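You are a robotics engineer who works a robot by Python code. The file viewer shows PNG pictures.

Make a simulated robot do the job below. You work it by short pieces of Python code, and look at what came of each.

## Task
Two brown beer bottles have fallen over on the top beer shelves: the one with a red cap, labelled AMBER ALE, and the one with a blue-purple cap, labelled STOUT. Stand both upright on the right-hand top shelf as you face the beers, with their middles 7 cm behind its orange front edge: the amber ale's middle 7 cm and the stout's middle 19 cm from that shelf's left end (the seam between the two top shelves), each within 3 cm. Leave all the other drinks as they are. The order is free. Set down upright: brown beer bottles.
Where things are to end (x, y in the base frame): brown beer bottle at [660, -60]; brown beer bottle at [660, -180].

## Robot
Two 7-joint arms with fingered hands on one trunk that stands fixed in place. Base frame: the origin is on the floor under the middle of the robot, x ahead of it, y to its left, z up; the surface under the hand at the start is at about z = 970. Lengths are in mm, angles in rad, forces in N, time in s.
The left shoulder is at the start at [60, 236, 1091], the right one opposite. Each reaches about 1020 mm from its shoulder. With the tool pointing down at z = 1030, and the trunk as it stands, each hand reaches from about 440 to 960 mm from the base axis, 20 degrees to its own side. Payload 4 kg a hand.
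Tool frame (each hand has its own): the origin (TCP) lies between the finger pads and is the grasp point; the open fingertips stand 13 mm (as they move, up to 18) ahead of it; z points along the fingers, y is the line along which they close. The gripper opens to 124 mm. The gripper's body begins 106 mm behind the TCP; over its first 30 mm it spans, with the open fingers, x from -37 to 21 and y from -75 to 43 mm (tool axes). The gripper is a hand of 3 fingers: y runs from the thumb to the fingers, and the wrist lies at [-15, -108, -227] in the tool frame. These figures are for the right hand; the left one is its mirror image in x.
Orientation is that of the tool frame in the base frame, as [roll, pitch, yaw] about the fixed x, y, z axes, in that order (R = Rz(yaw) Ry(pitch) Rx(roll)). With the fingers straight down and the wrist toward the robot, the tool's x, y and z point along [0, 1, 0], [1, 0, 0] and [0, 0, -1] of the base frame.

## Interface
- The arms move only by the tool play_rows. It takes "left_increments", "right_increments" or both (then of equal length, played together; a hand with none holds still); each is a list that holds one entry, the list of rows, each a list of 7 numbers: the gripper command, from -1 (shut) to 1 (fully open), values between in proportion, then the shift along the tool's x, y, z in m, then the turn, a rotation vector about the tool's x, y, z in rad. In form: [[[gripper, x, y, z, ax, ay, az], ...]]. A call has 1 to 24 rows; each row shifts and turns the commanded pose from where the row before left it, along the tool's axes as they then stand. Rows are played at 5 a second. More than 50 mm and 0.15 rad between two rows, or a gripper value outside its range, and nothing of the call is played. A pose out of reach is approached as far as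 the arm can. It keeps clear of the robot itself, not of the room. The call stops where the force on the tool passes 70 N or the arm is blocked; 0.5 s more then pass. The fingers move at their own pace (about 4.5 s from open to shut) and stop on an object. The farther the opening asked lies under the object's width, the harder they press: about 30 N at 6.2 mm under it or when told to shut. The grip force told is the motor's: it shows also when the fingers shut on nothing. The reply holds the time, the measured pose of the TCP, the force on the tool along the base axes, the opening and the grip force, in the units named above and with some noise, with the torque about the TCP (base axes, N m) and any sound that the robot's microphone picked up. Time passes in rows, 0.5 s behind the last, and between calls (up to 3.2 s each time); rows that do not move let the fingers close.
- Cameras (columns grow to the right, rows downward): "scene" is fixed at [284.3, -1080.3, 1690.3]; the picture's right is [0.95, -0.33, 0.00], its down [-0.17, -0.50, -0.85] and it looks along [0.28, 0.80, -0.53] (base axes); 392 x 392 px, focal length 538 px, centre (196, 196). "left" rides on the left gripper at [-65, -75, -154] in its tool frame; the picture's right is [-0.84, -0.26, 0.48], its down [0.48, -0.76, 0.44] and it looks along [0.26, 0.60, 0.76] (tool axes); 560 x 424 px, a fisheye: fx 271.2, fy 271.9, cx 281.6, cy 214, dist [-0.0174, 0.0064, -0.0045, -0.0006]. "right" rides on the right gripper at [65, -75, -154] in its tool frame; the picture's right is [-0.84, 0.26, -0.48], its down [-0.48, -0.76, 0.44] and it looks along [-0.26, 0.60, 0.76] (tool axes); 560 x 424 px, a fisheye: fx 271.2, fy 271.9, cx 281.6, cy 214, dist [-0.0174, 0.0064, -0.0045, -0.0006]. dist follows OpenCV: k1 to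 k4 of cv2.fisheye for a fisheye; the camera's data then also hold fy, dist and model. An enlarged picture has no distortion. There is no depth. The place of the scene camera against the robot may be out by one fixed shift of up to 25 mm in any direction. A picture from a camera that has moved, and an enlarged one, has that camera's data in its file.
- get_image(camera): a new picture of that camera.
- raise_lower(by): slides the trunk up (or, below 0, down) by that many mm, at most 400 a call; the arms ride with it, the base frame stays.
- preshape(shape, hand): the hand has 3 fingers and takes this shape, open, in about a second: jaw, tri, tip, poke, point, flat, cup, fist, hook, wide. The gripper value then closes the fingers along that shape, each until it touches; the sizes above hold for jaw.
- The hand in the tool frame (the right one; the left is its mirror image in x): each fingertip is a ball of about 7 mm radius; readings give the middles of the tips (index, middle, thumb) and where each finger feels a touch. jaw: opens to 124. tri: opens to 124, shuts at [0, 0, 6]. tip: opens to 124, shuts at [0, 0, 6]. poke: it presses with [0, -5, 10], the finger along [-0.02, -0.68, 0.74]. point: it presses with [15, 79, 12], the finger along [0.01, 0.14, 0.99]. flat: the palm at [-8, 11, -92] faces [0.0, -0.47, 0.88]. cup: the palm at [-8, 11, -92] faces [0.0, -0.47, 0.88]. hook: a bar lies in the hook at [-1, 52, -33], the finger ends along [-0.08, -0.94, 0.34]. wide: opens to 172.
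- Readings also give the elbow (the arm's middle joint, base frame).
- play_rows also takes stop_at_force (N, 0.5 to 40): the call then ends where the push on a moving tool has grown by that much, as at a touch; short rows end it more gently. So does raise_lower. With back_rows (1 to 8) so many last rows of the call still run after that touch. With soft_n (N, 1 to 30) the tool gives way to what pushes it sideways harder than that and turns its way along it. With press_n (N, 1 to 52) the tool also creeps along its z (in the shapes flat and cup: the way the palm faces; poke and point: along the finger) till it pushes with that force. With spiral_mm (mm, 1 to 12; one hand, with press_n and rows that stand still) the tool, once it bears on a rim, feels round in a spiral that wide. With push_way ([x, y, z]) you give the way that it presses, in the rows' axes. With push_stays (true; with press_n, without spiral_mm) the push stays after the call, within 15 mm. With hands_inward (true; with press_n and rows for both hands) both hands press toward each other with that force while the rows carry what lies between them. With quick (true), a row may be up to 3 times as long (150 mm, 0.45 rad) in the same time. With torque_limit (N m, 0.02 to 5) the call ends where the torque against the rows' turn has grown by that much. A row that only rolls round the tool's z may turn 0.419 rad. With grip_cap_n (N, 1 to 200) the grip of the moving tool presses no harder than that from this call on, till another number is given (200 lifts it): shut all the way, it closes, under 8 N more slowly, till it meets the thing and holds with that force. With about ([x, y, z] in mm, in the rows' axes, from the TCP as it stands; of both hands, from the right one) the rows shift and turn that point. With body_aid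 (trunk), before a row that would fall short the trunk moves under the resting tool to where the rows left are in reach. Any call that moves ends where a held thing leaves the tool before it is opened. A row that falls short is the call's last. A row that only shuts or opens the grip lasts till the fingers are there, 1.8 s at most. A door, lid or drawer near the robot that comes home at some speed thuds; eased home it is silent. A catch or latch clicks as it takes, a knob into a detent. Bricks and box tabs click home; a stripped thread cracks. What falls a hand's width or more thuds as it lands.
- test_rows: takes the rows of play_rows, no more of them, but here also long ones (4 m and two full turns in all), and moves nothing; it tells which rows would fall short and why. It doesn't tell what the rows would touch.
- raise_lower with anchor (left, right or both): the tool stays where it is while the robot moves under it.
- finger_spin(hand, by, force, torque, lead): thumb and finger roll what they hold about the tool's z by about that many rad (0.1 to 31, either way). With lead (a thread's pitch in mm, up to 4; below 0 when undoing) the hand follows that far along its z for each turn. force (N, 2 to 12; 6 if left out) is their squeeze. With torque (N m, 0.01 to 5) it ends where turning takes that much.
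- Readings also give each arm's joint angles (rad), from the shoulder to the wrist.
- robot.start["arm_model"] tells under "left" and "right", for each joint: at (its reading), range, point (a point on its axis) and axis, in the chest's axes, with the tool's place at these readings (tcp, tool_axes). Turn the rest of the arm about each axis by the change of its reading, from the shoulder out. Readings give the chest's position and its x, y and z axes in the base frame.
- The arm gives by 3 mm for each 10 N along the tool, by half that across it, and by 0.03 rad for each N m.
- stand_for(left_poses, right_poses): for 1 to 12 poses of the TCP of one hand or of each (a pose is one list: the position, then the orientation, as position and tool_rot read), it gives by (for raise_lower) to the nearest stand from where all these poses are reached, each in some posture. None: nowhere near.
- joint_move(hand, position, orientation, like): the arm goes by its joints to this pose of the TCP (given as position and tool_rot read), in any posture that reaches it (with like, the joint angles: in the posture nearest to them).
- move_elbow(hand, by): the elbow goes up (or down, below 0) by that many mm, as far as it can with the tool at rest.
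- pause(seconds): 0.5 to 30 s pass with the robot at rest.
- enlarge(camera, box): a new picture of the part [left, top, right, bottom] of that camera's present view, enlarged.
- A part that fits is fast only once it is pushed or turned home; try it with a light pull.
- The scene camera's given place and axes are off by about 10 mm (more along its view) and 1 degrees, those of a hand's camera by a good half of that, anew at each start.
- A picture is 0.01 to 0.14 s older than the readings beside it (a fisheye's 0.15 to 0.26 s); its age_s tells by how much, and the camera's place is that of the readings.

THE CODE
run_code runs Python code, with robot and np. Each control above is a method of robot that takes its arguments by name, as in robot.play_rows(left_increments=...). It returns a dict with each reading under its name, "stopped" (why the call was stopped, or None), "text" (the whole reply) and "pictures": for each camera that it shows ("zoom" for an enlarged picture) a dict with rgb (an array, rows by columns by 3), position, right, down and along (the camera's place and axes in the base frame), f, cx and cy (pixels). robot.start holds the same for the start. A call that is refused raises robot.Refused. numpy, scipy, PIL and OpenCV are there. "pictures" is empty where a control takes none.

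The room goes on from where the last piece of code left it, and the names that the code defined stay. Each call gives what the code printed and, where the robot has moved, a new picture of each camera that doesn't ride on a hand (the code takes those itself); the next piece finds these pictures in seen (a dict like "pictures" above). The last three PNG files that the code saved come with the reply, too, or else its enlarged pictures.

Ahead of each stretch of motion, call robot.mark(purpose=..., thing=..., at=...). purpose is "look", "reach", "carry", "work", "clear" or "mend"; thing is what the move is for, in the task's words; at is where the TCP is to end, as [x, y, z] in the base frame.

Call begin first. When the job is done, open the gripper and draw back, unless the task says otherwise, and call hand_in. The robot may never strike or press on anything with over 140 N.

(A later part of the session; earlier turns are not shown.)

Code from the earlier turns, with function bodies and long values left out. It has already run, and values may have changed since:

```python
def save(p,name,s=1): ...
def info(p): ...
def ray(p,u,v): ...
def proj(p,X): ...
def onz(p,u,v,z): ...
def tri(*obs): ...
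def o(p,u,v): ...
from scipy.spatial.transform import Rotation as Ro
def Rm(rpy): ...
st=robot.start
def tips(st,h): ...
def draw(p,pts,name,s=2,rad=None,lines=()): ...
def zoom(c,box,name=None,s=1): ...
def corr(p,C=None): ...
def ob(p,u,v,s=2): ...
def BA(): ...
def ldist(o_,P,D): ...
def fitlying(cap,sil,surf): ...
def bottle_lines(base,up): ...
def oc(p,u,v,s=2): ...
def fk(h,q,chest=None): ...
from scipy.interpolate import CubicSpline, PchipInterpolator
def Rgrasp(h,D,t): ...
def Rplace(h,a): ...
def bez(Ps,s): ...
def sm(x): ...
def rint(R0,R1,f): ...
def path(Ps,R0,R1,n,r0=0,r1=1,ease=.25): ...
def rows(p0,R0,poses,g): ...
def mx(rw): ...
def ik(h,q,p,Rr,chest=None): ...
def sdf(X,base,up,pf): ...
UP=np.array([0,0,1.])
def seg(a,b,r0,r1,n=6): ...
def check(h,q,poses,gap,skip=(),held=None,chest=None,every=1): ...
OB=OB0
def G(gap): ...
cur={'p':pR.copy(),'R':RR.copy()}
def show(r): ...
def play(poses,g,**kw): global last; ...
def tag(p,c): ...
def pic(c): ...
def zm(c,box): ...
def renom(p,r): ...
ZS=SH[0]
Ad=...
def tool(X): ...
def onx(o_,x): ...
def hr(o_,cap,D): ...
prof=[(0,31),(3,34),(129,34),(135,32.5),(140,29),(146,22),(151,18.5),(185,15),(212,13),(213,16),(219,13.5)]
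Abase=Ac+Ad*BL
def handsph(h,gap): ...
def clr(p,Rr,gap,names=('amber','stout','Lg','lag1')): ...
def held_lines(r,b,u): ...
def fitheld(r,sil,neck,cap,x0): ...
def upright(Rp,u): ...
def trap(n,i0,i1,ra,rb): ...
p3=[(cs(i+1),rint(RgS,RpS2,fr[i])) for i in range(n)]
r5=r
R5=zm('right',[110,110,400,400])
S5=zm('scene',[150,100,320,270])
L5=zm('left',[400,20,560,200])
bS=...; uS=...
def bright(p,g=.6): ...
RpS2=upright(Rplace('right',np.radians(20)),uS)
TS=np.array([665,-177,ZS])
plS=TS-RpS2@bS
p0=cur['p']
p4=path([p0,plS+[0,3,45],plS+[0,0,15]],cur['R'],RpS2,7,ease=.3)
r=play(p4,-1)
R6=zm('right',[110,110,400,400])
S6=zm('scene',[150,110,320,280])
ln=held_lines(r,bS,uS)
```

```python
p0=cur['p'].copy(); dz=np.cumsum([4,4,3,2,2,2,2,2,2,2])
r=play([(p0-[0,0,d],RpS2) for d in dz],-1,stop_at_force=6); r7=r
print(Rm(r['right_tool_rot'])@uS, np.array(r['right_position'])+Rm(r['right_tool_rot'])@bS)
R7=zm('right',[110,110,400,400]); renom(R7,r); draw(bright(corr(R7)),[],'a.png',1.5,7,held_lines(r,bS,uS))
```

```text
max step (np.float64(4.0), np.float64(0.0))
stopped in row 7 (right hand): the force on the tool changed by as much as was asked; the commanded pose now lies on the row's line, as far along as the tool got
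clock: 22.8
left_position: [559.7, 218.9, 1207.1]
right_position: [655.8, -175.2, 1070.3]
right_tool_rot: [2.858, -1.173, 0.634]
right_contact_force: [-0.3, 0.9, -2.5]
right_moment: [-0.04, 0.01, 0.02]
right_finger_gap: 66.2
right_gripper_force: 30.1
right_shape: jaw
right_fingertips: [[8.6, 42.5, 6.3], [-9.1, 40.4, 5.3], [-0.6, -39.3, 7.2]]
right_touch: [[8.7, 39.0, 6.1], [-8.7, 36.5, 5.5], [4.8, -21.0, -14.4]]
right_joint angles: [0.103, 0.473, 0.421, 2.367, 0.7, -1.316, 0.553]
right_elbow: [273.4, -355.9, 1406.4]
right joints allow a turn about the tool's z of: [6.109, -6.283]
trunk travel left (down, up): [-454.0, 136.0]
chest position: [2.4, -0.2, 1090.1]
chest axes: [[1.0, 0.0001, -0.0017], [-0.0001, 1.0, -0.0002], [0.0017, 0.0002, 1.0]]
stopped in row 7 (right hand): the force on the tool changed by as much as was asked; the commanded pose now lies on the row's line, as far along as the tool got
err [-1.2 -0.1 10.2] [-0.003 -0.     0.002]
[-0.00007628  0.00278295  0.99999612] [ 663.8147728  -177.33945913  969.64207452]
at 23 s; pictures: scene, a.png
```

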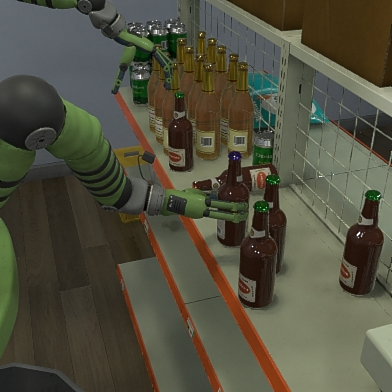

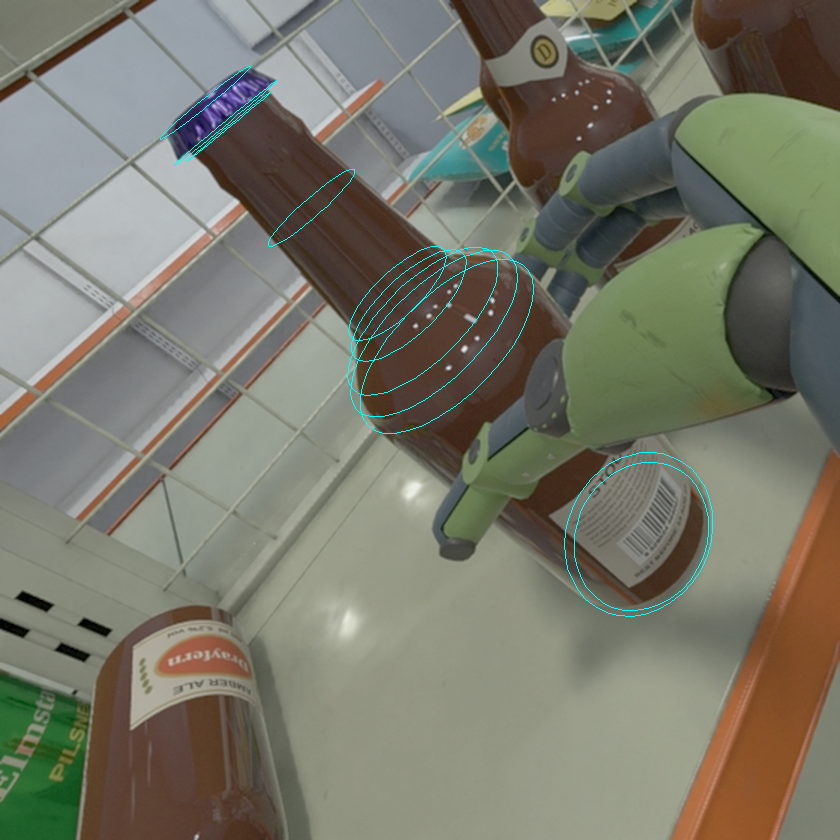

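```python
cur['p']=np.array([plS[0]-.5,plS[1],1070.8])
OB['stout']=(np.array([663.8,-177.3,ZS]),UP,prof)
hA=82; tA=np.radians(14); RgA=Rgrasp('right',Ad,tA); cA=np.array([0,8.5,-6.]); gA=Abase-Ad*hA-RgA@cA
print(gA,clr(gA,RgA,96,('amber','can')))
preA=gA+[-4,8,62]
p0=cur['p'].copy(); bk=-np.array([np.cos(.35),np.sin(.35),0])
c1=path([p0,p0+bk*40+[0,0,12],p0+bk*66+[0,4,48]],RpS2,rint(RpS2,RgA,.06),7,.35,1,ease=.3)
q=check('right',np.array(r7['right_joint angles']),c1,96)
pe,Re=c1[-1]
a1=path([pe,pe+[-15,90,70],preA+[-90,-10,120],preA],Re,RgA,22,ease=.15)
q=check('right',q,a1,96,every=2)
a2=path([preA,gA+[0,7,28],gA],RgA,RgA,6); q=check('right',q,a2,96)
print(mx(rows(pe,Re,a1,0)))
print(robot.test_rows(right_increments=[rows(p0,RpS2,c1+a1[1::2]+a2,0)])['text'])
```

```text
[773.60488512   3.3735025  999.58816655] {'fing-amber': 7.7, 'fing-shelf': 5.0, 'thumb-amber': 6.4}
0 [ 652. -177. 1072.] [ 0.11  0.46  0.42  2.37  0.7  -1.31  0.56] e0.0 elb [ 270. -358. 1407.] [(9, 'fing', 'stout'), (10, 'thumb', 'stout'), (18, 'fing', 'A')]
1 [ 638. -182. 1079.] [ 0.11  0.42  0.43  2.41  0.71 -1.31  0.56] e0.0 elb [ 256. -360. 1415.] [(12, 'fing', 'stout'), (19, 'thumb', 'stout'), (22, 'fing', 'A')]
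2 [ 622. -187. 1089.] [ 0.12  0.36  0.43  2.46  0.7  -1.27  0.56] e0.0 elb [ 234. -363. 1427.] [(18, 'fing', 'stout'), (30, 'thumb', 'stout'), (32, 'fing', 'A')]
3 [ 613. -189. 1097.] [ 0.14  0.3   0.43  2.49  0.66 -1.22  0.53] e0.0 elb [ 213. -366. 1435.] [(23, 'fing', 'stout'), (37, 'fing', 'A'), (38, 'thumb', 'stout')]
4 [ 604. -192. 1106.] [ 0.16  0.25  0.42  2.51  0.62 -1.16  0.51] e0.0 elb [ 192. -369. 1443.] [(29, 'fing', 'stout'), (42, 'fing', 'A'), (46, 'thumb', 'stout')]
5 [ 597. -193. 1115.] [ 0.17  0.2   0.42  2.53  0.61 -1.11  0.49] e0.0 elb [ 173. -369. 1450.] [(37, 'fing', 'stout'), (48, 'fing', 'A'), (53, 'thumb', 'stout')]
6 [ 594. -194. 1119.] [ 0.17  0.18  0.42  2.53  0.61 -1.1   0.49] e0.0 elb [ 166. -368. 1452.] [(40, 'fing', 'stout'), (51, 'fing', 'A'), (56, 'thumb', 'stout')]
0 [ 594. -192. 1120.] [ 0.17  0.17  0.42  2.53  0.6  -1.08  0.48] e0.0 elb [ 162. -368. 1453.] [(39, 'fing', 'stout'), (53, 'fing', 'A'), (58, 'thumb', 'stout')]
2 [ 593. -174. 1133.] [ 0.18  0.11  0.42  2.51  0.49 -0.94  0.39] e0.0 elb [ 140. -368. 1459.] [(22, 'fing', 'stout'), (68, 'fing', 'A'), (71, 'thumb', 'stout')]
4 [ 597. -144. 1149.] [ 0.2   0.06  0.41  2.44  0.29 -0.69  0.3 ] e0.0 elb [ 121. -367. 1463.] [(-1, 'fing', 'stout'), (82, 'palm', 'stout'), (84, 'fing', 'A')]
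6 [ 607. -115. 1159.] [ 0.21  0.07  0.42  2.31  0.06 -0.44  0.26] e0.0 elb [ 126. -368. 1461.] [(5, 'fing', 'stout'), (60, 'palm', 'stout'), (87, 'thumb', 'stout')]
8 [ 623.  -86. 1163.] [ 0.32  0.15  0.56  2.14 -0.28 -0.19  0.34] e0.0 elb [ 154. -377. 1452.] [(44, 'fing', 'stout'), (53, 'palm', 'stout'), (76, 'thumb', 'stout')]
10 [ 644.  -60. 1161.] [ 0.51  0.34  0.86  1.94 -0.44  0.1   0.2 ] e0.0 elb [ 210. -407. 1419.] [(64, 'palm', 'stout'), (70, 'thumb', 'stout'), (74, 'fing', 'stout')]
12 [ 668.  -37. 1152.] [ 0.44  0.54  0.94  1.71 -0.51  0.41 -0.02] e0.0 elb [ 275. -410. 1378.] [(73, 'palm', 'stout'), (77, 'thumb', 'stout'), (112, 'fing', 'stout')]
14 [ 694.  -17. 1137.] [ 0.3   0.73  0.94  1.44 -0.57  0.72 -0.25] e0.0 elb [ 338. -382. 1337.] [(80, 'thumb', 'stout'), (81, 'palm', 'stout'), (96, 'fing', 'amber')]
16 [ 722.   -2. 1114.] [ 0.14  0.91  0.92  1.13 -0.62  1.03 -0.49] e0.0 elb [ 390. -326. 1297.] [(64, 'fing', 'can'), (70, 'fing', 'amber'), (86, 'fing', 'back')]
18 [ 751.    8. 1085.] [-0.05  1.11  0.87  0.73 -0.69  1.34 -0.77] e0.0 elb [ 425. -241. 1253.] [(36, 'fing', 'can'), (42, 'fing', 'amber'), (62, 'thumb', 'amber')]
20 [ 768.   11. 1064.] [-0.27  1.32  0.81  0.21 -0.75  1.61 -1.05] e1.2 elb [ 430. -138. 1205.] [(26, 'fing', 'amber'), (27, 'fing', 'can'), (42, 'fore', 'back')]
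21 [ 770.   11. 1062.] [-0.27  1.33  0.81  0.2  -0.75  1.62 -1.07] e3.7 elb [ 430. -135. 1202.] [(24, 'fing', 'amber'), (26, 'fing', 'can'), (40, 'palm', 'back')]
0 [ 770.   11. 1057.] [-0.27  1.33  0.81  0.2  -0.76  1.61 -1.08] e3.1 elb [ 431. -134. 1200.] [(21, 'fing', 'amber'), (24, 'fing', 'can'), (39, 'palm', 'back')]
1 [ 771.   10. 1044.] [-0.26  1.35  0.81  0.2  -0.76  1.6  -1.08] e1.2 elb [ 433. -135. 1193.] [(14, 'fing', 'amber'), (22, 'fing', 'can'), (33, 'thumb', 'amber')]
2 [ 773.    9. 1030.] [-0.22  1.33  0.82  0.31 -0.75  1.55 -1.05] e0.0 elb [ 437. -154. 1195.] [(9, 'fing', 'amber'), (20, 'fing', 'can'), (23, 'thumb', 'amber')]
3 [ 773.    7. 1017.] [-0.17  1.31  0.82  0.41 -0.75  1.5  -1.03] e0.0 elb [ 440. -172. 1196.] [(6, 'fing', 'amber'), (14, 'thumb', 'amber'), (19, 'fing', 'can')]
4 [ 774.    4. 1004.] [-0.14  1.3   0.82  0.48 -0.75  1.45 -1.01] e0.0 elb [ 442. -185. 1195.] [(7, 'fing', 'amber'), (8, 'thumb', 'amber'), (9, 'fing', 'shelf')]
5 [ 774.    3. 1000.] [-0.13  1.3   0.82  0.5  -0.75  1.44 -1.01] e0.0 elb [ 443. -189. 1195.] [(5, 'fing', 'shelf'), (6, 'thumb', 'amber'), (8, 'fing', 'amber')]
(np.float64(21.3), np.float64(0.145))
right hand would fall short: row 18 (row 18: the arm is stretched; short by 4.0 mm and 0.017 rad; another posture of the arm reaches the last pose; with body_aid the robot looks for a place from which the rows are in reach)
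right fingertips at the last pose, as now bent (base frame): [[769.0, 45.0, 983.0], [786.0, 42.0, 985.0], [770.0, -35.0, 1002.0]]
at 23 s; pictures: scene
```

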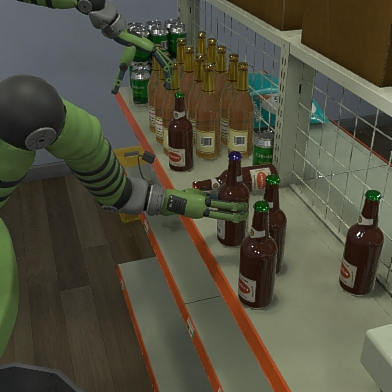

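```python
RZ=120; CH=np.array(st['chest position'])+[0,0,RZ]
tA=np.radians(13); RgA=Rgrasp('right',Ad,tA); gA=Abase-Ad*hA-RgA@cA; preA=gA+[-4,8,62]
c1=path([p0,p0+bk*35+[0,2,8],p0+bk*55+[0,5,35]],RpS2,RpS2,5,ease=.35)
q=check('right',np.array(r7['right_joint angles']),c1,96)
pe,Re=c1[-1]; pe=pe+[0,0,RZ]
a1=path([pe,pe+[20,110,15],preA+[-50,0,150],preA],Re,RgA,24,ease=.15)
q=check('right',q,a1,96,every=2,chest=CH)
a2=path([preA,gA+[0,7,28],gA],RgA,RgA,6); q=check('right',q,a2,96,chest=CH,skip=('amber','can'),every=3)
RpA=Rplace('right',np.radians(15)); bA=cA+[-hA,0,0]; uA=np.array([1.,0,0]); TA=np.array([665,-57,ZS]); plA=TA-RpA@bA
a3=path([gA,gA+[-25,-5,90],plA+[30,20,120],plA+[0,0,20]],RgA,RpA,24,.1,.95)
q=check('right',q,a3,78,skip=('amber',),held=(bA,uA),every=2,chest=CH)
print(mx(rows(pe,Re,a1,0)),Ro.from_matrix(RpA@RgA.T).as_rotvec(),Ro.from_matrix(RgA@Re.T).as_rotvec())
```

```text
0 [ 651. -177. 1072.] [ 0.11  0.46  0.42  2.37  0.7  -1.31  0.56] e0.0 elb [ 270. -358. 1407.] [(9, 'fing', 'stout'), (10, 'thumb', 'stout'), (18, 'fing', 'A')]
1 [ 636. -181. 1078.] [ 0.11  0.42  0.43  2.42  0.71 -1.31  0.57] e0.0 elb [ 256. -360. 1416.] [(12, 'fing', 'stout'), (21, 'thumb', 'stout'), (24, 'fing', 'A')]
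2 [ 620. -186. 1089.] [ 0.12  0.37  0.44  2.46  0.73 -1.29  0.57] e0.0 elb [ 235. -361. 1426.] [(19, 'fing', 'stout'), (32, 'thumb', 'stout'), (35, 'fing', 'A')]
3 [ 608. -188. 1101.] [ 0.12  0.31  0.45  2.49  0.76 -1.27  0.56] e0.0 elb [ 215. -362. 1436.] [(28, 'fing', 'stout'), (40, 'thumb', 'stout'), (43, 'fing', 'A')]
4 [ 605. -189. 1106.] [ 0.11  0.29  0.45  2.49  0.77 -1.26  0.56] e0.0 elb [ 208. -362. 1439.] [(31, 'fing', 'stout'), (43, 'thumb', 'stout'), (46, 'fing', 'A')]
0 [ 605. -187. 1226.] [ 0.12  0.29  0.45  2.49  0.75 -1.25  0.55] e0.0 elb [ 208. -362. 1559.] [(60, 'fing', 'stout'), (70, 'thumb', 'stout'), (73, 'fing', 'A')]
2 [ 609. -169. 1228.] [ 0.13  0.27  0.44  2.49  0.64 -1.17  0.47] e0.0 elb [ 202. -364. 1561.] [(46, 'fing', 'stout'), (78, 'thumb', 'stout'), (82, 'fing', 'A')]
4 [ 620. -138. 1229.] [ 0.15  0.26  0.42  2.45  0.45 -0.99  0.33] e0.0 elb [ 195. -368. 1562.] [(41, 'fing', 'stout'), (86, 'thumb', 'stout'), (101, 'fing', 'A')]
6 [ 633. -109. 1227.] [ 0.17  0.26  0.41  2.36  0.25 -0.78  0.22] e0.0 elb [ 198. -371. 1560.] [(51, 'fing', 'stout'), (89, 'thumb', 'stout'), (96, 'palm', 'stout')]
8 [ 649.  -82. 1221.] [ 0.19  0.31  0.41  2.23  0.05 -0.54  0.14] e0.0 elb [ 214. -374. 1552.] [(81, 'fing', 'stout'), (88, 'thumb', 'stout'), (91, 'palm', 'stout')]
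10 [ 667.  -58. 1212.] [ 0.23  0.39  0.47  2.07 -0.16 -0.3   0.08] e0.0 elb [ 242. -379. 1536.] [(86, 'thumb', 'stout'), (95, 'palm', 'stout'), (103, 'fing', 'stout')]
12 [ 687.  -36. 1197.] [ 0.3   0.52  0.61  1.88 -0.33 -0.02 -0.03] e0.0 elb [ 283. -390. 1503.] [(90, 'thumb', 'stout'), (98, 'palm', 'stout'), (107, 'fing', 'back')]
14 [ 706.  -18. 1177.] [ 0.3   0.69  0.71  1.66 -0.42  0.28 -0.21] e0.0 elb [ 330. -388. 1462.] [(88, 'fing', 'back'), (99, 'palm', 'stout'), (101, 'thumb', 'stout')]
16 [ 726.   -4. 1152.] [ 0.23  0.85  0.75  1.43 -0.48  0.57 -0.42] e0.0 elb [ 374. -362. 1422.] [(74, 'fing', 'back'), (82, 'fing', 'can'), (91, 'palm', 'back')]
18 [ 744.    5. 1122.] [ 0.13  1.01  0.74  1.17 -0.54  0.85 -0.63] e0.0 elb [ 411. -316. 1382.] [(48, 'fing', 'can'), (66, 'fing', 'back'), (72, 'palm', 'back')]
20 [ 760.   11. 1087.] [ 0.    1.17  0.71  0.89 -0.59  1.11 -0.85] e0.0 elb [ 437. -256. 1340.] [(28, 'fing', 'can'), (46, 'fing', 'amber'), (58, 'fore', 'back')]
22 [ 769.   11. 1064.] [-0.07  1.27  0.69  0.7  -0.63  1.25 -0.98] e0.0 elb [ 445. -216. 1313.] [(26, 'fing', 'can'), (27, 'fing', 'amber'), (40, 'fore', 'back')]
23 [ 770.   11. 1061.] [-0.08  1.28  0.69  0.68 -0.63  1.27 -1.  ] e0.0 elb [ 446. -210. 1309.] [(25, 'fing', 'amber'), (26, 'fing', 'can'), (38, 'fore', 'back')]
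0 [ 770.   11. 1057.] [-0.08  1.29  0.69  0.68 -0.63  1.26 -1.01] e0.0 elb [ 447. -211. 1307.] [(37, 'fore', 'back'), (39, 'palm', 'back'), (60, 'fing', 'back')]
3 [ 773.    7. 1017.] [-0.05  1.33  0.68  0.7  -0.64  1.21 -1.02] e0.0 elb [ 451. -215. 1289.] [(23, 'fing', 'shelf'), (34, 'fore', 'back'), (36, 'palm', 'back')]
5 [774.   3. 999.] [-0.04  1.34  0.67  0.71 -0.65  1.18 -1.03] e0.0 elb [ 453. -219. 1281.] [(6, 'fing', 'shelf'), (29, 'thumb', 'shelf'), (34, 'fore', 'back')]
0 [ 772.    3. 1004.] [-0.03  1.33  0.67  0.72 -0.65  1.18 -1.02] e0.0 elb [ 452. -221. 1285.] [(0, 'bot', 'can'), (4, 'bot', 'back'), (5, 'bot', 'shelf')]
2 [ 761.   -0. 1039.] [-0.01  1.24  0.69  0.83 -0.63  1.16 -0.97] e0.0 elb [ 446. -243. 1314.] [(6, 'bot', 'can'), (14, 'bot', 'back'), (32, 'fing', 'can')]
4 [ 751.   -4. 1063.] [ 0.12  1.13  0.74  1.06 -0.56  0.96 -0.83] e0.0 elb [ 432. -300. 1339.] [(21, 'bot', 'back'), (25, 'bot', 'can'), (37, 'fing', 'can')]
6 [ 741.   -8. 1082.] [ 0.29  1.03  0.81  1.33 -0.46  0.63 -0.68] e0.0 elb [ 407. -368. 1356.] [(29, 'bot', 'back'), (47, 'fing', 'can'), (51, 'bot', 'can')]
8 [ 733.  -12. 1095.] [ 0.46  0.97  0.87  1.58 -0.37  0.26 -0.57] e0.0 elb [ 380. -422. 1359.] [(7, 'palm', 'stout'), (22, 'fore', 'stout'), (42, 'bot', 'back')]
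10 [ 725.  -15. 1105.] [ 0.6   0.98  0.93  1.8  -0.28 -0.14 -0.48] e0.0 elb [ 361. -461. 1344.] [(-15, 'palm', 'stout'), (20, 'fore', 'stout'), (54, 'thumb', 'stout')]
12 [ 717.  -19. 1112.] [ 0.69  1.06  0.99  1.98 -0.23 -0.55 -0.41] e0.0 elb [ 356. -485. 1307.] [(8, 'palm', 'stout'), (46, 'thumb', 'stout'), (63, 'fore', 'stout')]
14 [ 709.  -24. 1116.] [ 0.72  1.21  1.04  2.11 -0.23 -0.98 -0.35] e0.0 elb [ 366. -488. 1248.] [(22, 'palm', 'stout'), (48, 'fing', 'stout'), (53, 'thumb', 'stout')]
16 [ 700.  -28. 1117.] [ 0.69  1.4   1.07  2.16 -0.27 -1.39 -0.28] e0.0 elb [ 386. -464. 1179.] [(27, 'palm', 'stout'), (33, 'fing', 'stout'), (49, 'bot', 'stout')]
18 [ 690.  -34. 1113.] [ 0.62  1.6   1.1   2.14 -0.33 -1.73 -0.19] e0.0 elb [ 403. -417. 1116.] [(27, 'fing', 'stout'), (35, 'palm', 'stout'), (52, 'bot', 'stout')]
20 [ 681.  -39. 1101.] [ 0.57  1.72  1.13  2.09 -0.39 -1.94 -0.11] e0.0 elb [ 407. -380. 1076.] [(22, 'fing', 'stout'), (48, 'bot', 'shelf'), (50, 'palm', 'stout')]
22 [ 670.  -46. 1076.] [ 0.58  1.78  1.1   2.08 -0.44 -1.99 -0.06] e0.0 elb [ 401. -374. 1056.] [(21, 'fing', 'stout'), (25, 'bot', 'shelf'), (53, 'bot', 'stout')]
23 [ 669.  -47. 1071.] [ 0.59  1.78  1.09  2.08 -0.44 -1.99 -0.06] e0.0 elb [ 400. -375. 1054.] [(20, 'bot', 'shelf'), (21, 'fing', 'stout'), (52, 'bot', 'stout')]
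(np.float64(19.9), np.float64(0.14)) [ 2.16420006 -0.05108442 -2.16109887] [-1.64526143  0.16035504  2.30979989]
at 23 s; pictures: none, as the robot has not moved
```

```python
robot.mark(purpose='clear',thing='brown beer bottle (stout)',at=[float(v) for v in pe.round()])
r=play([(p0,RpS2)]+c1,G(99))
R8=pic('right'); renom(R8,r); draw(bright(corr(R8)),[],'a.png',2,7,bottle_lines(*OB['stout'][:2]))
```

```text
max step (np.float64(19.9), np.float64(0.0))
None
clock: 25.9
left_position: [559.6, 218.7, 1207.4]
right_position: [604.1, -188.5, 1105.8]
right_tool_rot: [2.859, -1.175, 0.631]
right_contact_force: [0.3, -0.1, -0.1]
right_moment: [0.04, 0.02, -0.01]
right_finger_gap: 97.3
right_gripper_force: 0.1
right_shape: jaw
right_fingertips: [[7.8, 56.9, 5.5], [-9.3, 57.3, 5.1], [-0.5, -57.4, 3.6]]
right_joint angles: [0.106, 0.29, 0.452, 2.499, 0.77, -1.267, 0.562]
right_elbow: [209.9, -360.0, 1439.4]
right joints allow a turn about the tool's z of: [1.92, -0.524]
trunk travel left (down, up): [-454.0, 136.0]
chest position: [2.0, -0.3, 1090.2]
chest axes: [[1.0, 0.0, -0.0014], [0.0, 1.0, -0.0001], [0.0014, 0.0001, 1.0]]
err [-0.7  0.5  0. ] [-0.001 -0.001 -0.   ]
at 26 s; pictures: scene, a.png
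```

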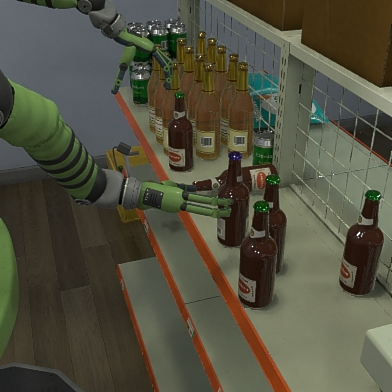

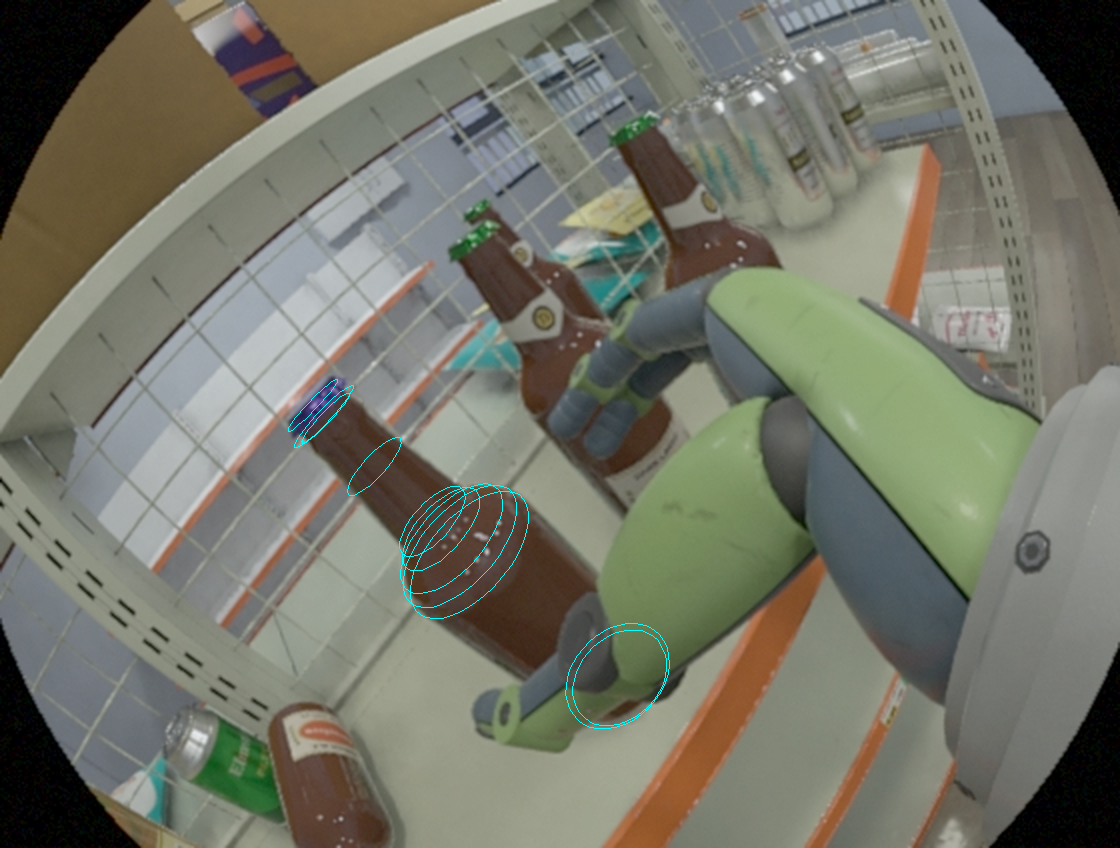

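```python
robot.mark(purpose='reach',thing='brown beer bottle (amber ale)',at=[float(v) for v in gA.round()])
r=robot.raise_lower(by=RZ); last=r; print(r['stopped'],r['right_position'],r['left_position'],r['chest position'])
cur['p']=cur['p']+[0,0,RZ]
assert np.linalg.norm(cur['p']-r['right_position'])<4
t=robot.test_rows(right_increments=[rows(cur['p'],cur['R'],a1,G(99))])['text']; print(t)
assert 'every row' in t
r=play(a1,G(99)); r9=r
R9=zm('right',[110,130,400,420]); renom(R9,r); L9=zm('left',[290,110,460,280]); renom(L9,r)
ln=bottle_lines(Abase,-Ad)
draw(bright(corr(R9)),tips(r,'right'),'a.png',2,7,ln); draw(corr(L9),tips(r,'right'),'b.png',2,7,ln)
```

```text
None [603.8, -189.3, 1224.1] [560.4, 218.1, 1326.7] [1.5, -0.2, 1209.9]
every row is in reach
right fingertips at the last pose, as now bent (base frame): [[766.0, 67.0, 1044.0], [783.0, 65.0, 1044.0], [765.0, -44.0, 1070.0]]
max step (np.float64(19.9), np.float64(0.14))
None
clock: 33.5
left_position: [560.4, 218.6, 1326.7]
right_position: [768.7, 11.7, 1061.2]
right_tool_rot: [-2.916, -0.004, 3.059]
right_contact_force: [0.9, 0.7, 0.3]
right_moment: [-0.01, -0.02, 0.01]
right_finger_gap: 97.3
right_gripper_force: 0.0
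right_shape: jaw
right_fingertips: [[7.8, 56.9, 5.5], [-9.3, 57.3, 5.1], [-0.5, -57.4, 3.6]]
right_joint angles: [-0.059, 1.279, 0.747, 0.709, -0.689, 1.264, -0.976]
right_elbow: [450.0, -220.4, 1308.7]
right joints allow a turn about the tool's z of: [2.618, -0.175]
trunk travel left (down, up): [-574.0, 16.0]
chest position: [2.4, 0.9, 1209.6]
chest axes: [[1.0, 0.0, -0.0024], [0.0, 1.0, -0.0006], [0.0024, 0.0006, 1.0]]
err [-0.9  0.3 -0.2] [ 0.002  0.004 -0.   ]
at 34 s; pictures: scene, a.png, b.png
```

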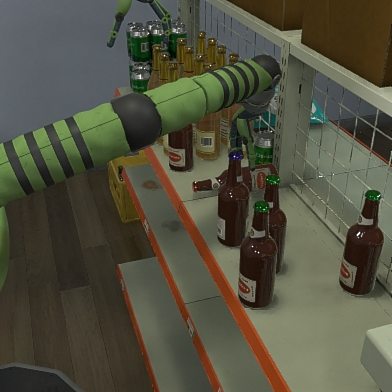

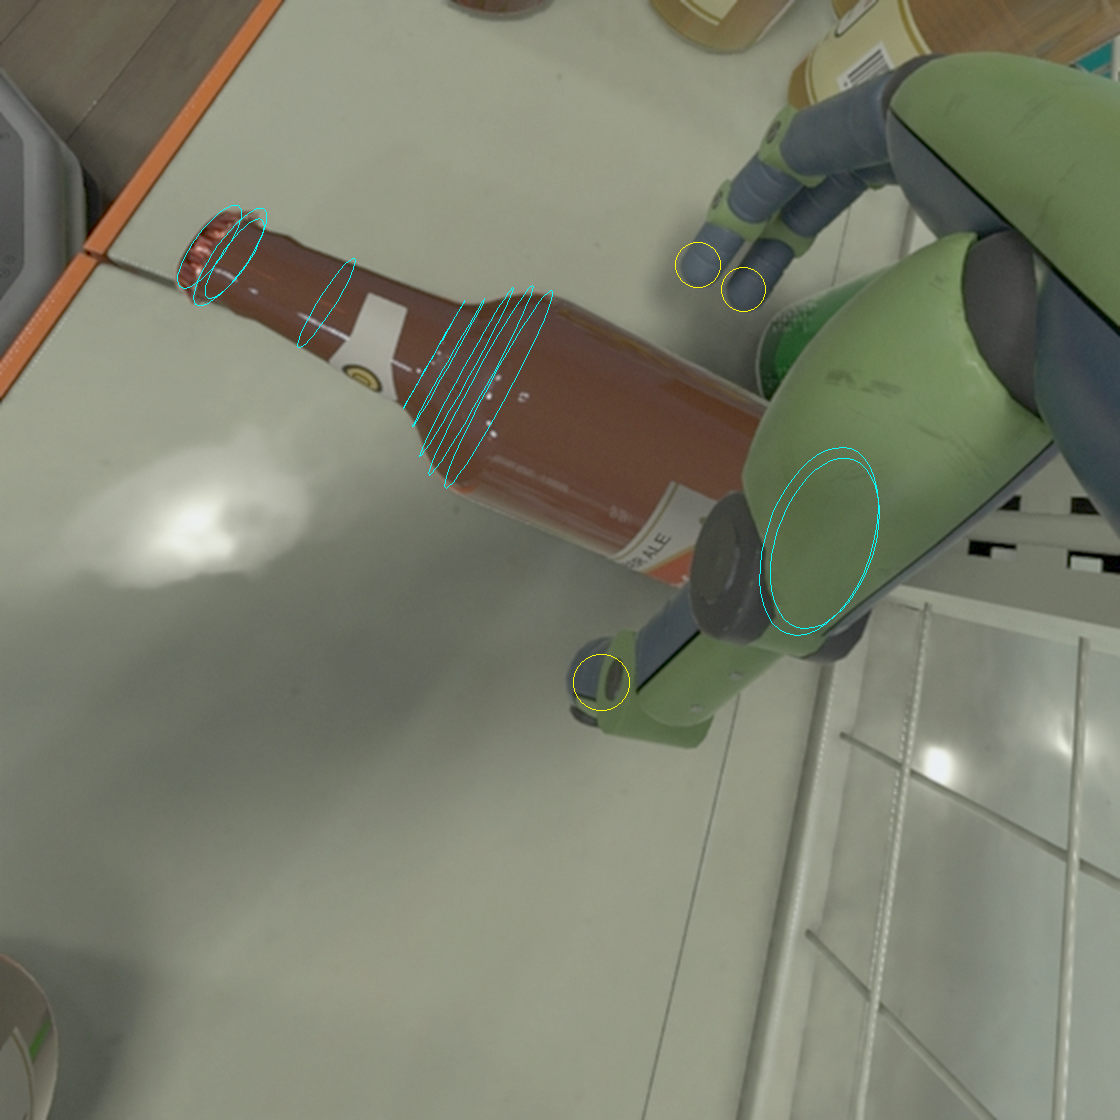

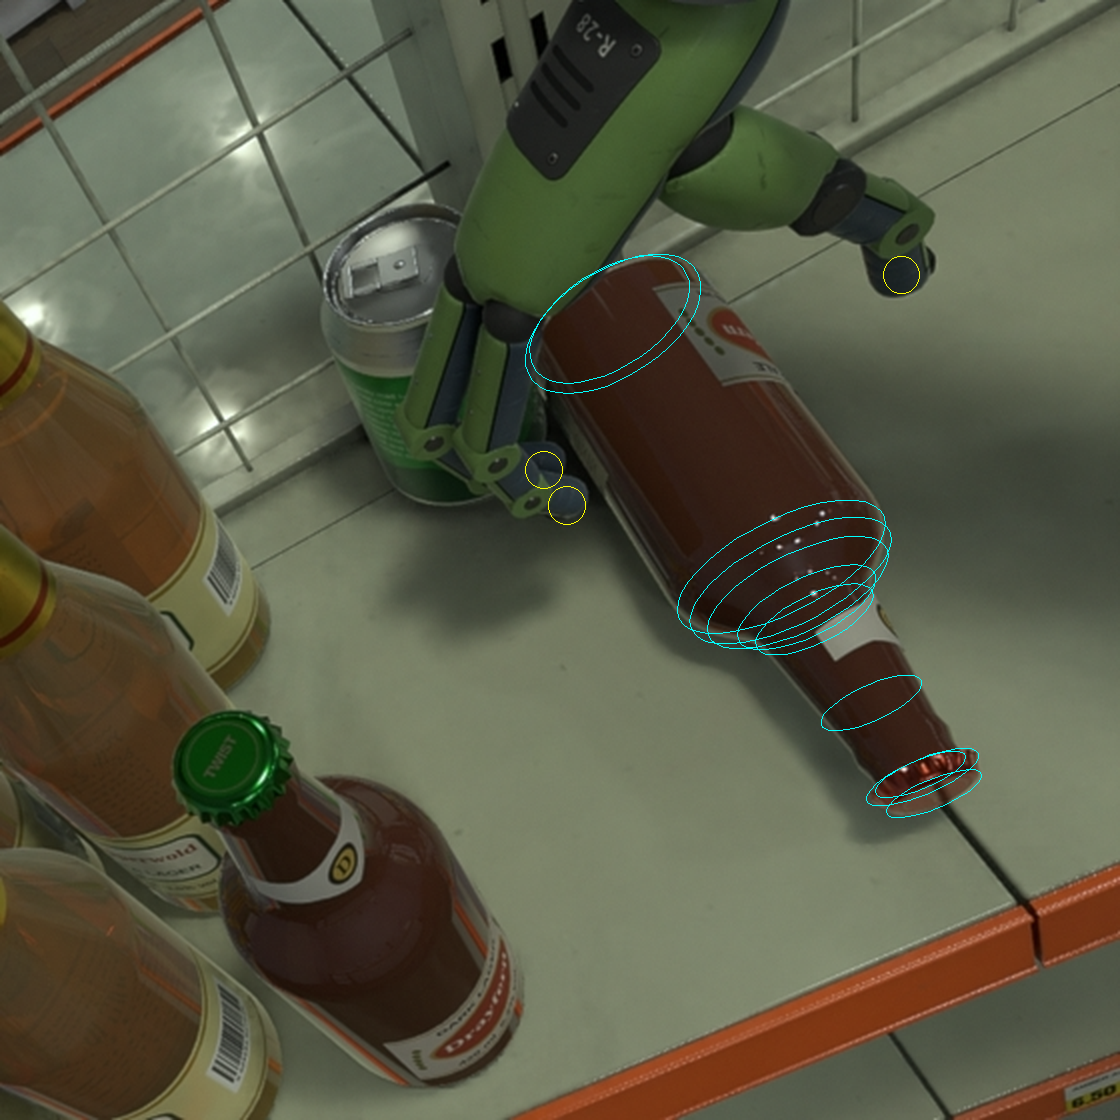

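```python
hA=81; cA=np.array([0,5.5,-3.5]); gA=Abase-Ad*hA-RgA@cA
a2=path([cur['p'],gA+[0,5,28],gA],RgA,RgA,8,ease=.15)
q=check('right',np.array(r9['right_joint angles']),a2,97,chest=CH,every=2)
robot.mark(purpose='reach',thing='brown beer bottle (amber ale)',at=[float(v) for v in gA.round()])
r=play(a2,G(99),stop_at_force=7)
if r['stopped'] is None:
    r=play([(gA,RgA)]*2,-1)
r10=r
R10=zm('right',[110,130,400,420]); renom(R10,r); L10=zm('left',[290,110,460,280]); renom(L10,r)
draw(bright(corr(R10)),tips(r,'right'),'a.png',2,7,ln); draw(corr(L10),tips(r,'right'),'b.png',2,7,ln)
```

```text
0 [ 770.   11. 1058.] [-0.07  1.3   0.74  0.67 -0.69  1.27 -0.99] e0.0 elb [ 448. -213. 1303.] [(23, 'fing', 'amber'), (25, 'fing', 'can'), (37, 'fore', 'back')]
2 [ 773.   11. 1040.] [-0.06  1.32  0.74  0.67 -0.7   1.25 -1.  ] e0.0 elb [ 450. -212. 1294.] [(14, 'fing', 'amber'), (20, 'fing', 'can'), (29, 'thumb', 'amber')]
4 [ 774.   10. 1022.] [-0.05  1.34  0.74  0.68 -0.7   1.23 -1.01] e0.0 elb [ 452. -213. 1285.] [(10, 'fing', 'amber'), (16, 'thumb', 'amber'), (18, 'fing', 'can')]
6 [ 775.    7. 1005.] [-0.04  1.36  0.73  0.69 -0.71  1.21 -1.01] e0.0 elb [ 453. -216. 1277.] [(6, 'thumb', 'amber'), (10, 'fing', 'amber'), (11, 'fing', 'shelf')]
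7 [ 775.    7. 1001.] [-0.03  1.36  0.73  0.69 -0.71  1.2  -1.02] e0.0 elb [ 454. -217. 1275.] [(5, 'thumb', 'amber'), (7, 'fing', 'shelf'), (11, 'fing', 'amber')]
max step (np.float64(8.9), np.float64(0.0))
None
clock: 36.5
left_position: [560.5, 218.4, 1326.7]
right_position: [775.5, 8.2, 1001.4]
right_tool_rot: [-2.916, -0.004, 3.059]
right_contact_force: [0.2, 0.9, 0.5]
right_moment: [0.0, 0.01, -0.02]
right_finger_gap: 97.3
right_gripper_force: 0.0
right_shape: jaw
right_fingertips: [[7.8, 56.9, 5.5], [-9.3, 57.3, 5.1], [-0.5, -57.4, 3.6]]
right_joint angles: [-0.033, 1.347, 0.719, 0.71, -0.695, 1.192, -1.009]
right_elbow: [454.0, -220.5, 1278.9]
right joints allow a turn about the tool's z of: [2.618, -0.175]
trunk travel left (down, up): [-574.0, 16.0]
chest position: [2.4, 0.8, 1209.6]
chest axes: [[1.0, 0.0, -0.0024], [0.0, 1.0, -0.0005], [0.0024, 0.0005, 1.0]]
err [0.6 1.4 0.2] [ 0.002  0.004 -0.   ]
max step (np.float64(0.0), np.float64(0.0))
None
clock: 38.4
left_position: [560.4, 218.2, 1326.7]
right_position: [775.8, 7.3, 1002.3]
right_tool_rot: [-2.918, -0.002, 3.058]
right_contact_force: [-0.1, -2.9, 3.4]
right_mean force: [0.18, -0.66, 0.41]
right_moment: [0.04, -0.04, -0.04]
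right_finger_gap: 81.4
right_gripper_force: 30.5
right_shape: jaw
right_fingertips: [[7.5, 42.4, 4.5], [-9.1, 43.6, 5.3], [0.0, -42.7, 7.2]]
right_touch: [[8.2, 37.2, 4.4], [-9.1, 37.5, 4.5], [1.6, -24.3, -16.7]]
right_joint angles: [-0.031, 1.346, 0.721, 0.712, -0.695, 1.19, -1.009]
right_elbow: [451.8, -218.9, 1281.3]
right joints allow a turn about the tool's z of: [2.618, -0.175]
trunk travel left (down, up): [-574.0, 16.0]
chest position: [2.1, 0.6, 1209.7]
chest axes: [[1.0, -0.0002, -0.0021], [0.0002, 1.0, -0.0004], [0.0021, 0.0004, 1.0]]
err [0.9 0.5 1.1] [ 0.003  0.002 -0.001]
at 38 s; pictures: scene, a.png, b.png
```

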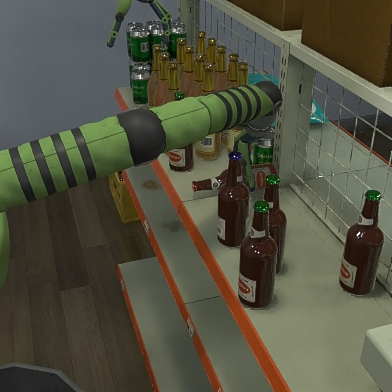

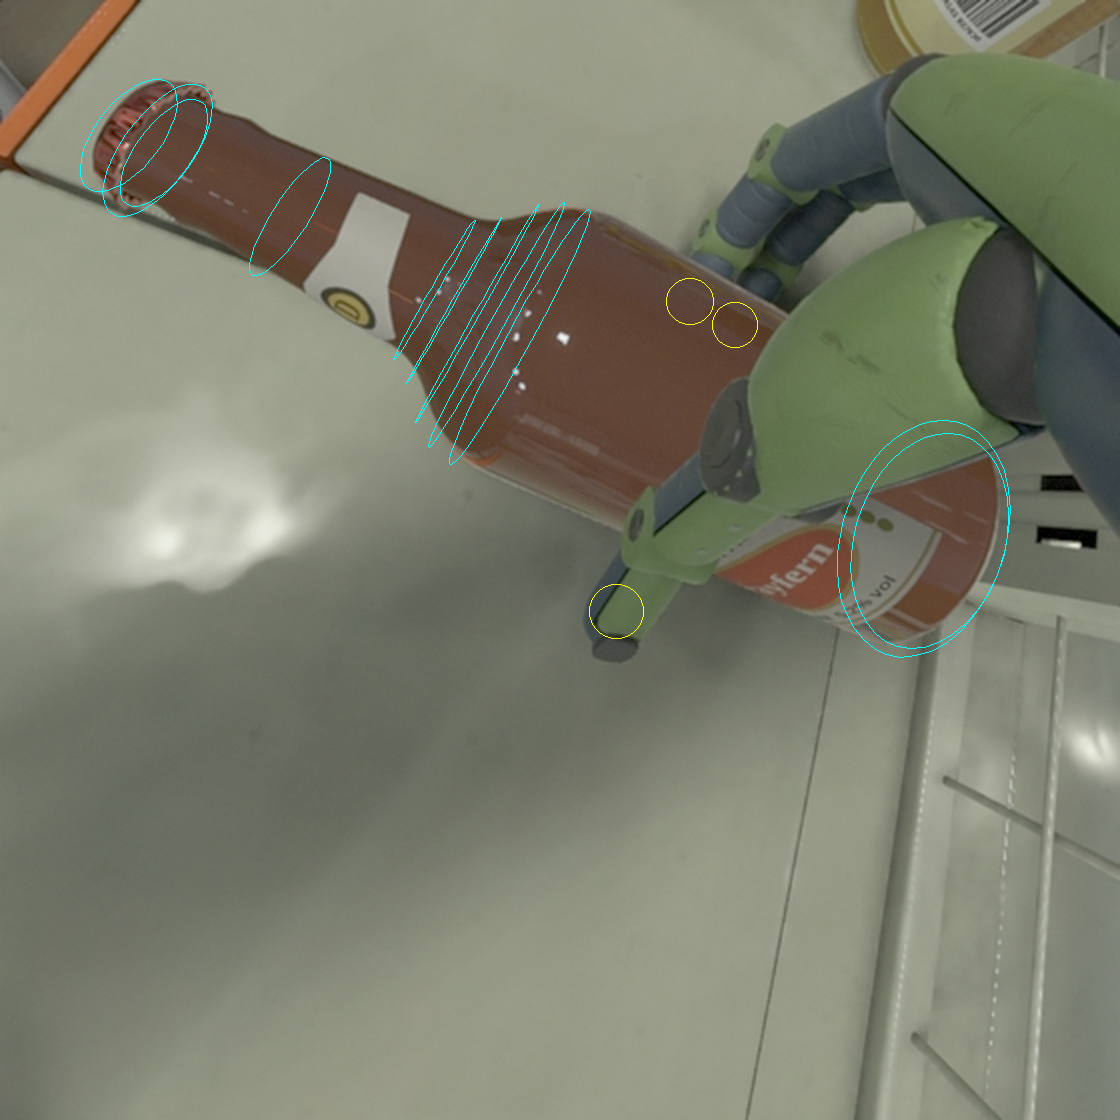

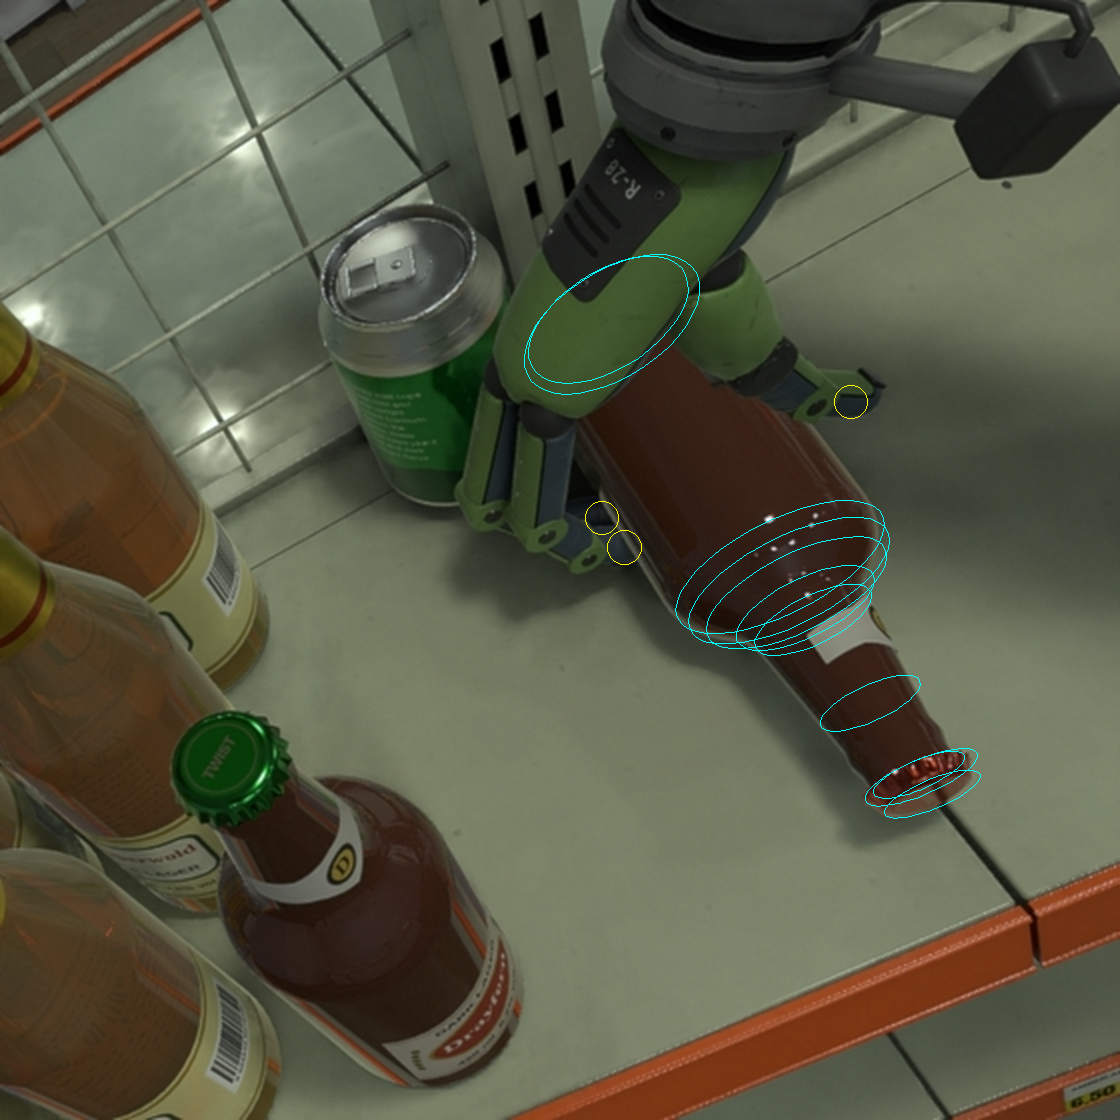

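```python
cA=np.array([0,6,-3.]); bA=cA+[-hA,0,0]; RpA=Rplace('right',np.radians(15)); plA=TA-RpA@bA
p0=cur['p'].copy()
b1=path([p0,p0+[-14,-7,35],p0+[-42,5,105]],RgA,rint(RgA,RpA,.10),9,.35,1,ease=.3)
q=check('right',np.array(r10['right_joint angles']),b1,74,skip=('amber',),held=(bA,uA),every=2,chest=CH)
n=24; fr=.10+trap(n,0,24,3.5,4.5)*0.90; p1_=b1[-1][0]
cs=CubicSpline([0,4,8,12,16,20,24],np.array([p1_,[716,20,1145],[698,22,1172],[685,12,1168],[675,-12,1138],[669,-38,1095],plA+[0,0,17]]),bc_type='clamped')
b2=[(cs(i+1),rint(RgA,RpA,fr[i])) for i in range(n)]
q=check('right',q,b2,74,skip=('amber',),held=(bA,uA),every=1,chest=CH)
print(mx(rows(p0,RgA,b1+b2,0)))
bk=-RpA[:,2]
print(robot.test_rows(right_increments=[rows(p0,RgA,b1[2::3]+b2[1::2]+[(plA,RpA),(plA+bk*50+[0,10,10],RpA),(plA+bk*100+[0,20,40],RpA)],-1)])['text'])
```

```text
0 [ 773.    6. 1006.] [-0.03  1.35  0.72  0.71 -0.69  1.2  -1.01] e0.0 elb [ 453. -220. 1280.] [(0, 'bot', 'can'), (4, 'bot', 'shelf'), (4, 'bot', 'back')]
2 [ 759.    4. 1040.] [-0.    1.26  0.73  0.83 -0.68  1.18 -0.95] e0.0 elb [ 447. -241. 1309.] [(5, 'bot', 'can'), (17, 'bot', 'back'), (33, 'fing', 'can')]
4 [ 750.    6. 1065.] [ 0.07  1.17  0.77  0.98 -0.64  1.07 -0.85] e0.0 elb [ 438. -276. 1332.] [(13, 'bot', 'can'), (25, 'bot', 'back'), (40, 'fing', 'can')]
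6 [ 739.    9. 1091.] [ 0.12  1.1   0.8   1.1  -0.6   0.96 -0.75] e0.0 elb [ 427. -305. 1352.] [(21, 'bot', 'can'), (34, 'bot', 'back'), (51, 'fing', 'can')]
8 [ 733.   12. 1106.] [ 0.13  1.07  0.81  1.14 -0.59  0.95 -0.72] e0.0 elb [ 421. -311. 1362.] [(26, 'bot', 'can'), (40, 'bot', 'back'), (60, 'fing', 'can')]
0 [ 731.   13. 1110.] [ 0.14  1.06  0.81  1.15 -0.58  0.93 -0.71] e0.0 elb [ 419. -315. 1365.] [(28, 'bot', 'can'), (41, 'bot', 'back'), (63, 'fing', 'can')]
1 [ 727.   15. 1120.] [ 0.17  1.03  0.82  1.2  -0.56  0.88 -0.67] e0.0 elb [ 414. -326. 1372.] [(34, 'bot', 'can'), (45, 'bot', 'back'), (69, 'fing', 'can')]
2 [ 722.   18. 1132.] [ 0.21  0.99  0.84  1.28 -0.54  0.78 -0.61] e0.0 elb [ 404. -343. 1382.] [(45, 'bot', 'can'), (50, 'bot', 'back'), (77, 'fing', 'can')]
3 [ 716.   20. 1145.] [ 0.26  0.94  0.86  1.39 -0.5   0.64 -0.53] e0.0 elb [ 391. -364. 1392.] [(56, 'bot', 'back'), (57, 'bot', 'can'), (84, 'bot', 'Lg')]
4 [ 711.   22. 1155.] [ 0.32  0.89  0.87  1.49 -0.47  0.49 -0.46] e0.0 elb [ 378. -382. 1401.] [(63, 'bot', 'back'), (68, 'bot', 'can'), (74, 'bot', 'Lg')]
5 [ 706.   23. 1163.] [ 0.36  0.85  0.88  1.59 -0.43  0.34 -0.4 ] e0.0 elb [ 366. -397. 1410.] [(67, 'bot', 'Lg'), (69, 'bot', 'back'), (78, 'bot', 'can')]
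6 [ 702.   23. 1169.] [ 0.4   0.82  0.87  1.69 -0.39  0.18 -0.34] e0.0 elb [ 354. -409. 1417.] [(64, 'bot', 'Lg'), (76, 'bot', 'back'), (79, 'palm', 'stout')]
7 [ 698.   22. 1172.] [ 0.44  0.79  0.87  1.78 -0.34  0.01 -0.3 ] e0.0 elb [ 345. -418. 1422.] [(64, 'bot', 'Lg'), (71, 'palm', 'stout'), (83, 'bot', 'back')]
8 [ 694.   21. 1174.] [ 0.46  0.78  0.86  1.87 -0.29 -0.16 -0.26] e0.0 elb [ 339. -425. 1424.] [(66, 'palm', 'stout'), (66, 'bot', 'Lg'), (84, 'fore', 'stout')]
9 [ 691.   19. 1174.] [ 0.48  0.78  0.86  1.95 -0.25 -0.33 -0.23] e0.0 elb [ 336. -431. 1422.] [(63, 'palm', 'stout'), (71, 'bot', 'Lg'), (87, 'fore', 'stout')]
10 [ 688.   16. 1172.] [ 0.5   0.79  0.87  2.02 -0.2  -0.51 -0.21] e0.0 elb [ 337. -437. 1415.] [(63, 'palm', 'stout'), (77, 'bot', 'Lg'), (94, 'thumb', 'stout')]
11 [ 685.   12. 1168.] [ 0.52  0.83  0.87  2.09 -0.17 -0.68 -0.18] e0.0 elb [ 343. -441. 1403.] [(62, 'palm', 'stout'), (85, 'bot', 'Lg'), (87, 'bot', 'stout')]
12 [ 682.    7. 1163.] [ 0.53  0.87  0.88  2.14 -0.15 -0.86 -0.16] e0.0 elb [ 351. -445. 1386.] [(60, 'palm', 'stout'), (79, 'bot', 'stout'), (84, 'fing', 'stout')]
13 [ 680.    1. 1156.] [ 0.54  0.94  0.88  2.19 -0.14 -1.03 -0.13] e0.0 elb [ 362. -446. 1364.] [(56, 'palm', 'stout'), (70, 'fing', 'stout'), (72, 'bot', 'stout')]
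14 [ 677.   -5. 1147.] [ 0.54  1.01  0.88  2.21 -0.14 -1.2  -0.1 ] e0.0 elb [ 375. -445. 1338.] [(49, 'palm', 'stout'), (60, 'fing', 'stout'), (64, 'bot', 'stout')]
15 [ 675.  -12. 1138.] [ 0.54  1.09  0.88  2.23 -0.14 -1.36 -0.07] e0.0 elb [ 388. -441. 1309.] [(48, 'palm', 'stout'), (56, 'fing', 'stout'), (59, 'bot', 'stout')]
16 [ 673.  -19. 1128.] [ 0.53  1.17  0.88  2.23 -0.15 -1.52 -0.03] e0.0 elb [ 400. -433. 1278.] [(50, 'palm', 'stout'), (52, 'fing', 'stout'), (55, 'bot', 'stout')]
17 [ 672.  -26. 1117.] [ 0.52  1.26  0.89  2.22 -0.16 -1.66  0.01] e0.0 elb [ 410. -423. 1247.] [(40, 'fing', 'stout'), (44, 'palm', 'stout'), (53, 'bot', 'stout')]
18 [ 670.  -32. 1106.] [ 0.5   1.35  0.89  2.2  -0.17 -1.79  0.06] e0.0 elb [ 419. -410. 1216.] [(29, 'fing', 'stout'), (43, 'palm', 'stout'), (52, 'bot', 'stout')]
19 [ 669.  -38. 1095.] [ 0.49  1.43  0.91  2.17 -0.18 -1.9   0.11] e0.0 elb [ 425. -396. 1186.] [(23, 'fing', 'stout'), (42, 'bot', 'shelf'), (47, 'palm', 'stout')]
20 [ 668.  -43. 1085.] [ 0.48  1.5   0.92  2.14 -0.19 -1.98  0.15] e0.0 elb [ 427. -384. 1163.] [(22, 'fing', 'stout'), (32, 'bot', 'shelf'), (52, 'palm', 'stout')]
21 [ 667.  -47. 1076.] [ 0.54  1.63  1.    2.11 -0.3  -2.01  0.07] e0.0 elb [ 417. -383. 1110.] [(21, 'fing', 'stout'), (24, 'bot', 'shelf'), (52, 'bot', 'stout')]
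22 [ 667.  -50. 1070.] [ 0.57  1.72  1.05  2.09 -0.39 -2.01  0.  ] e0.0 elb [ 406. -380. 1074.] [(19, 'bot', 'shelf'), (21, 'fing', 'stout'), (52, 'bot', 'stout')]
23 [ 666.  -50. 1067.] [ 0.58  1.75  1.06  2.09 -0.41 -2.01 -0.01] e0.0 elb [ 403. -378. 1064.] [(17, 'bot', 'shelf'), (21, 'fing', 'stout'), (52, 'bot', 'stout')]
(np.float64(22.2), np.float64(0.137))
every row is in reach
right fingertips at the last pose, as now bent (base frame): [[586.0, -95.0, 1097.0], [586.0, -96.0, 1080.0], [566.0, -12.0, 1089.0]]
at 38 s; pictures: scene
```

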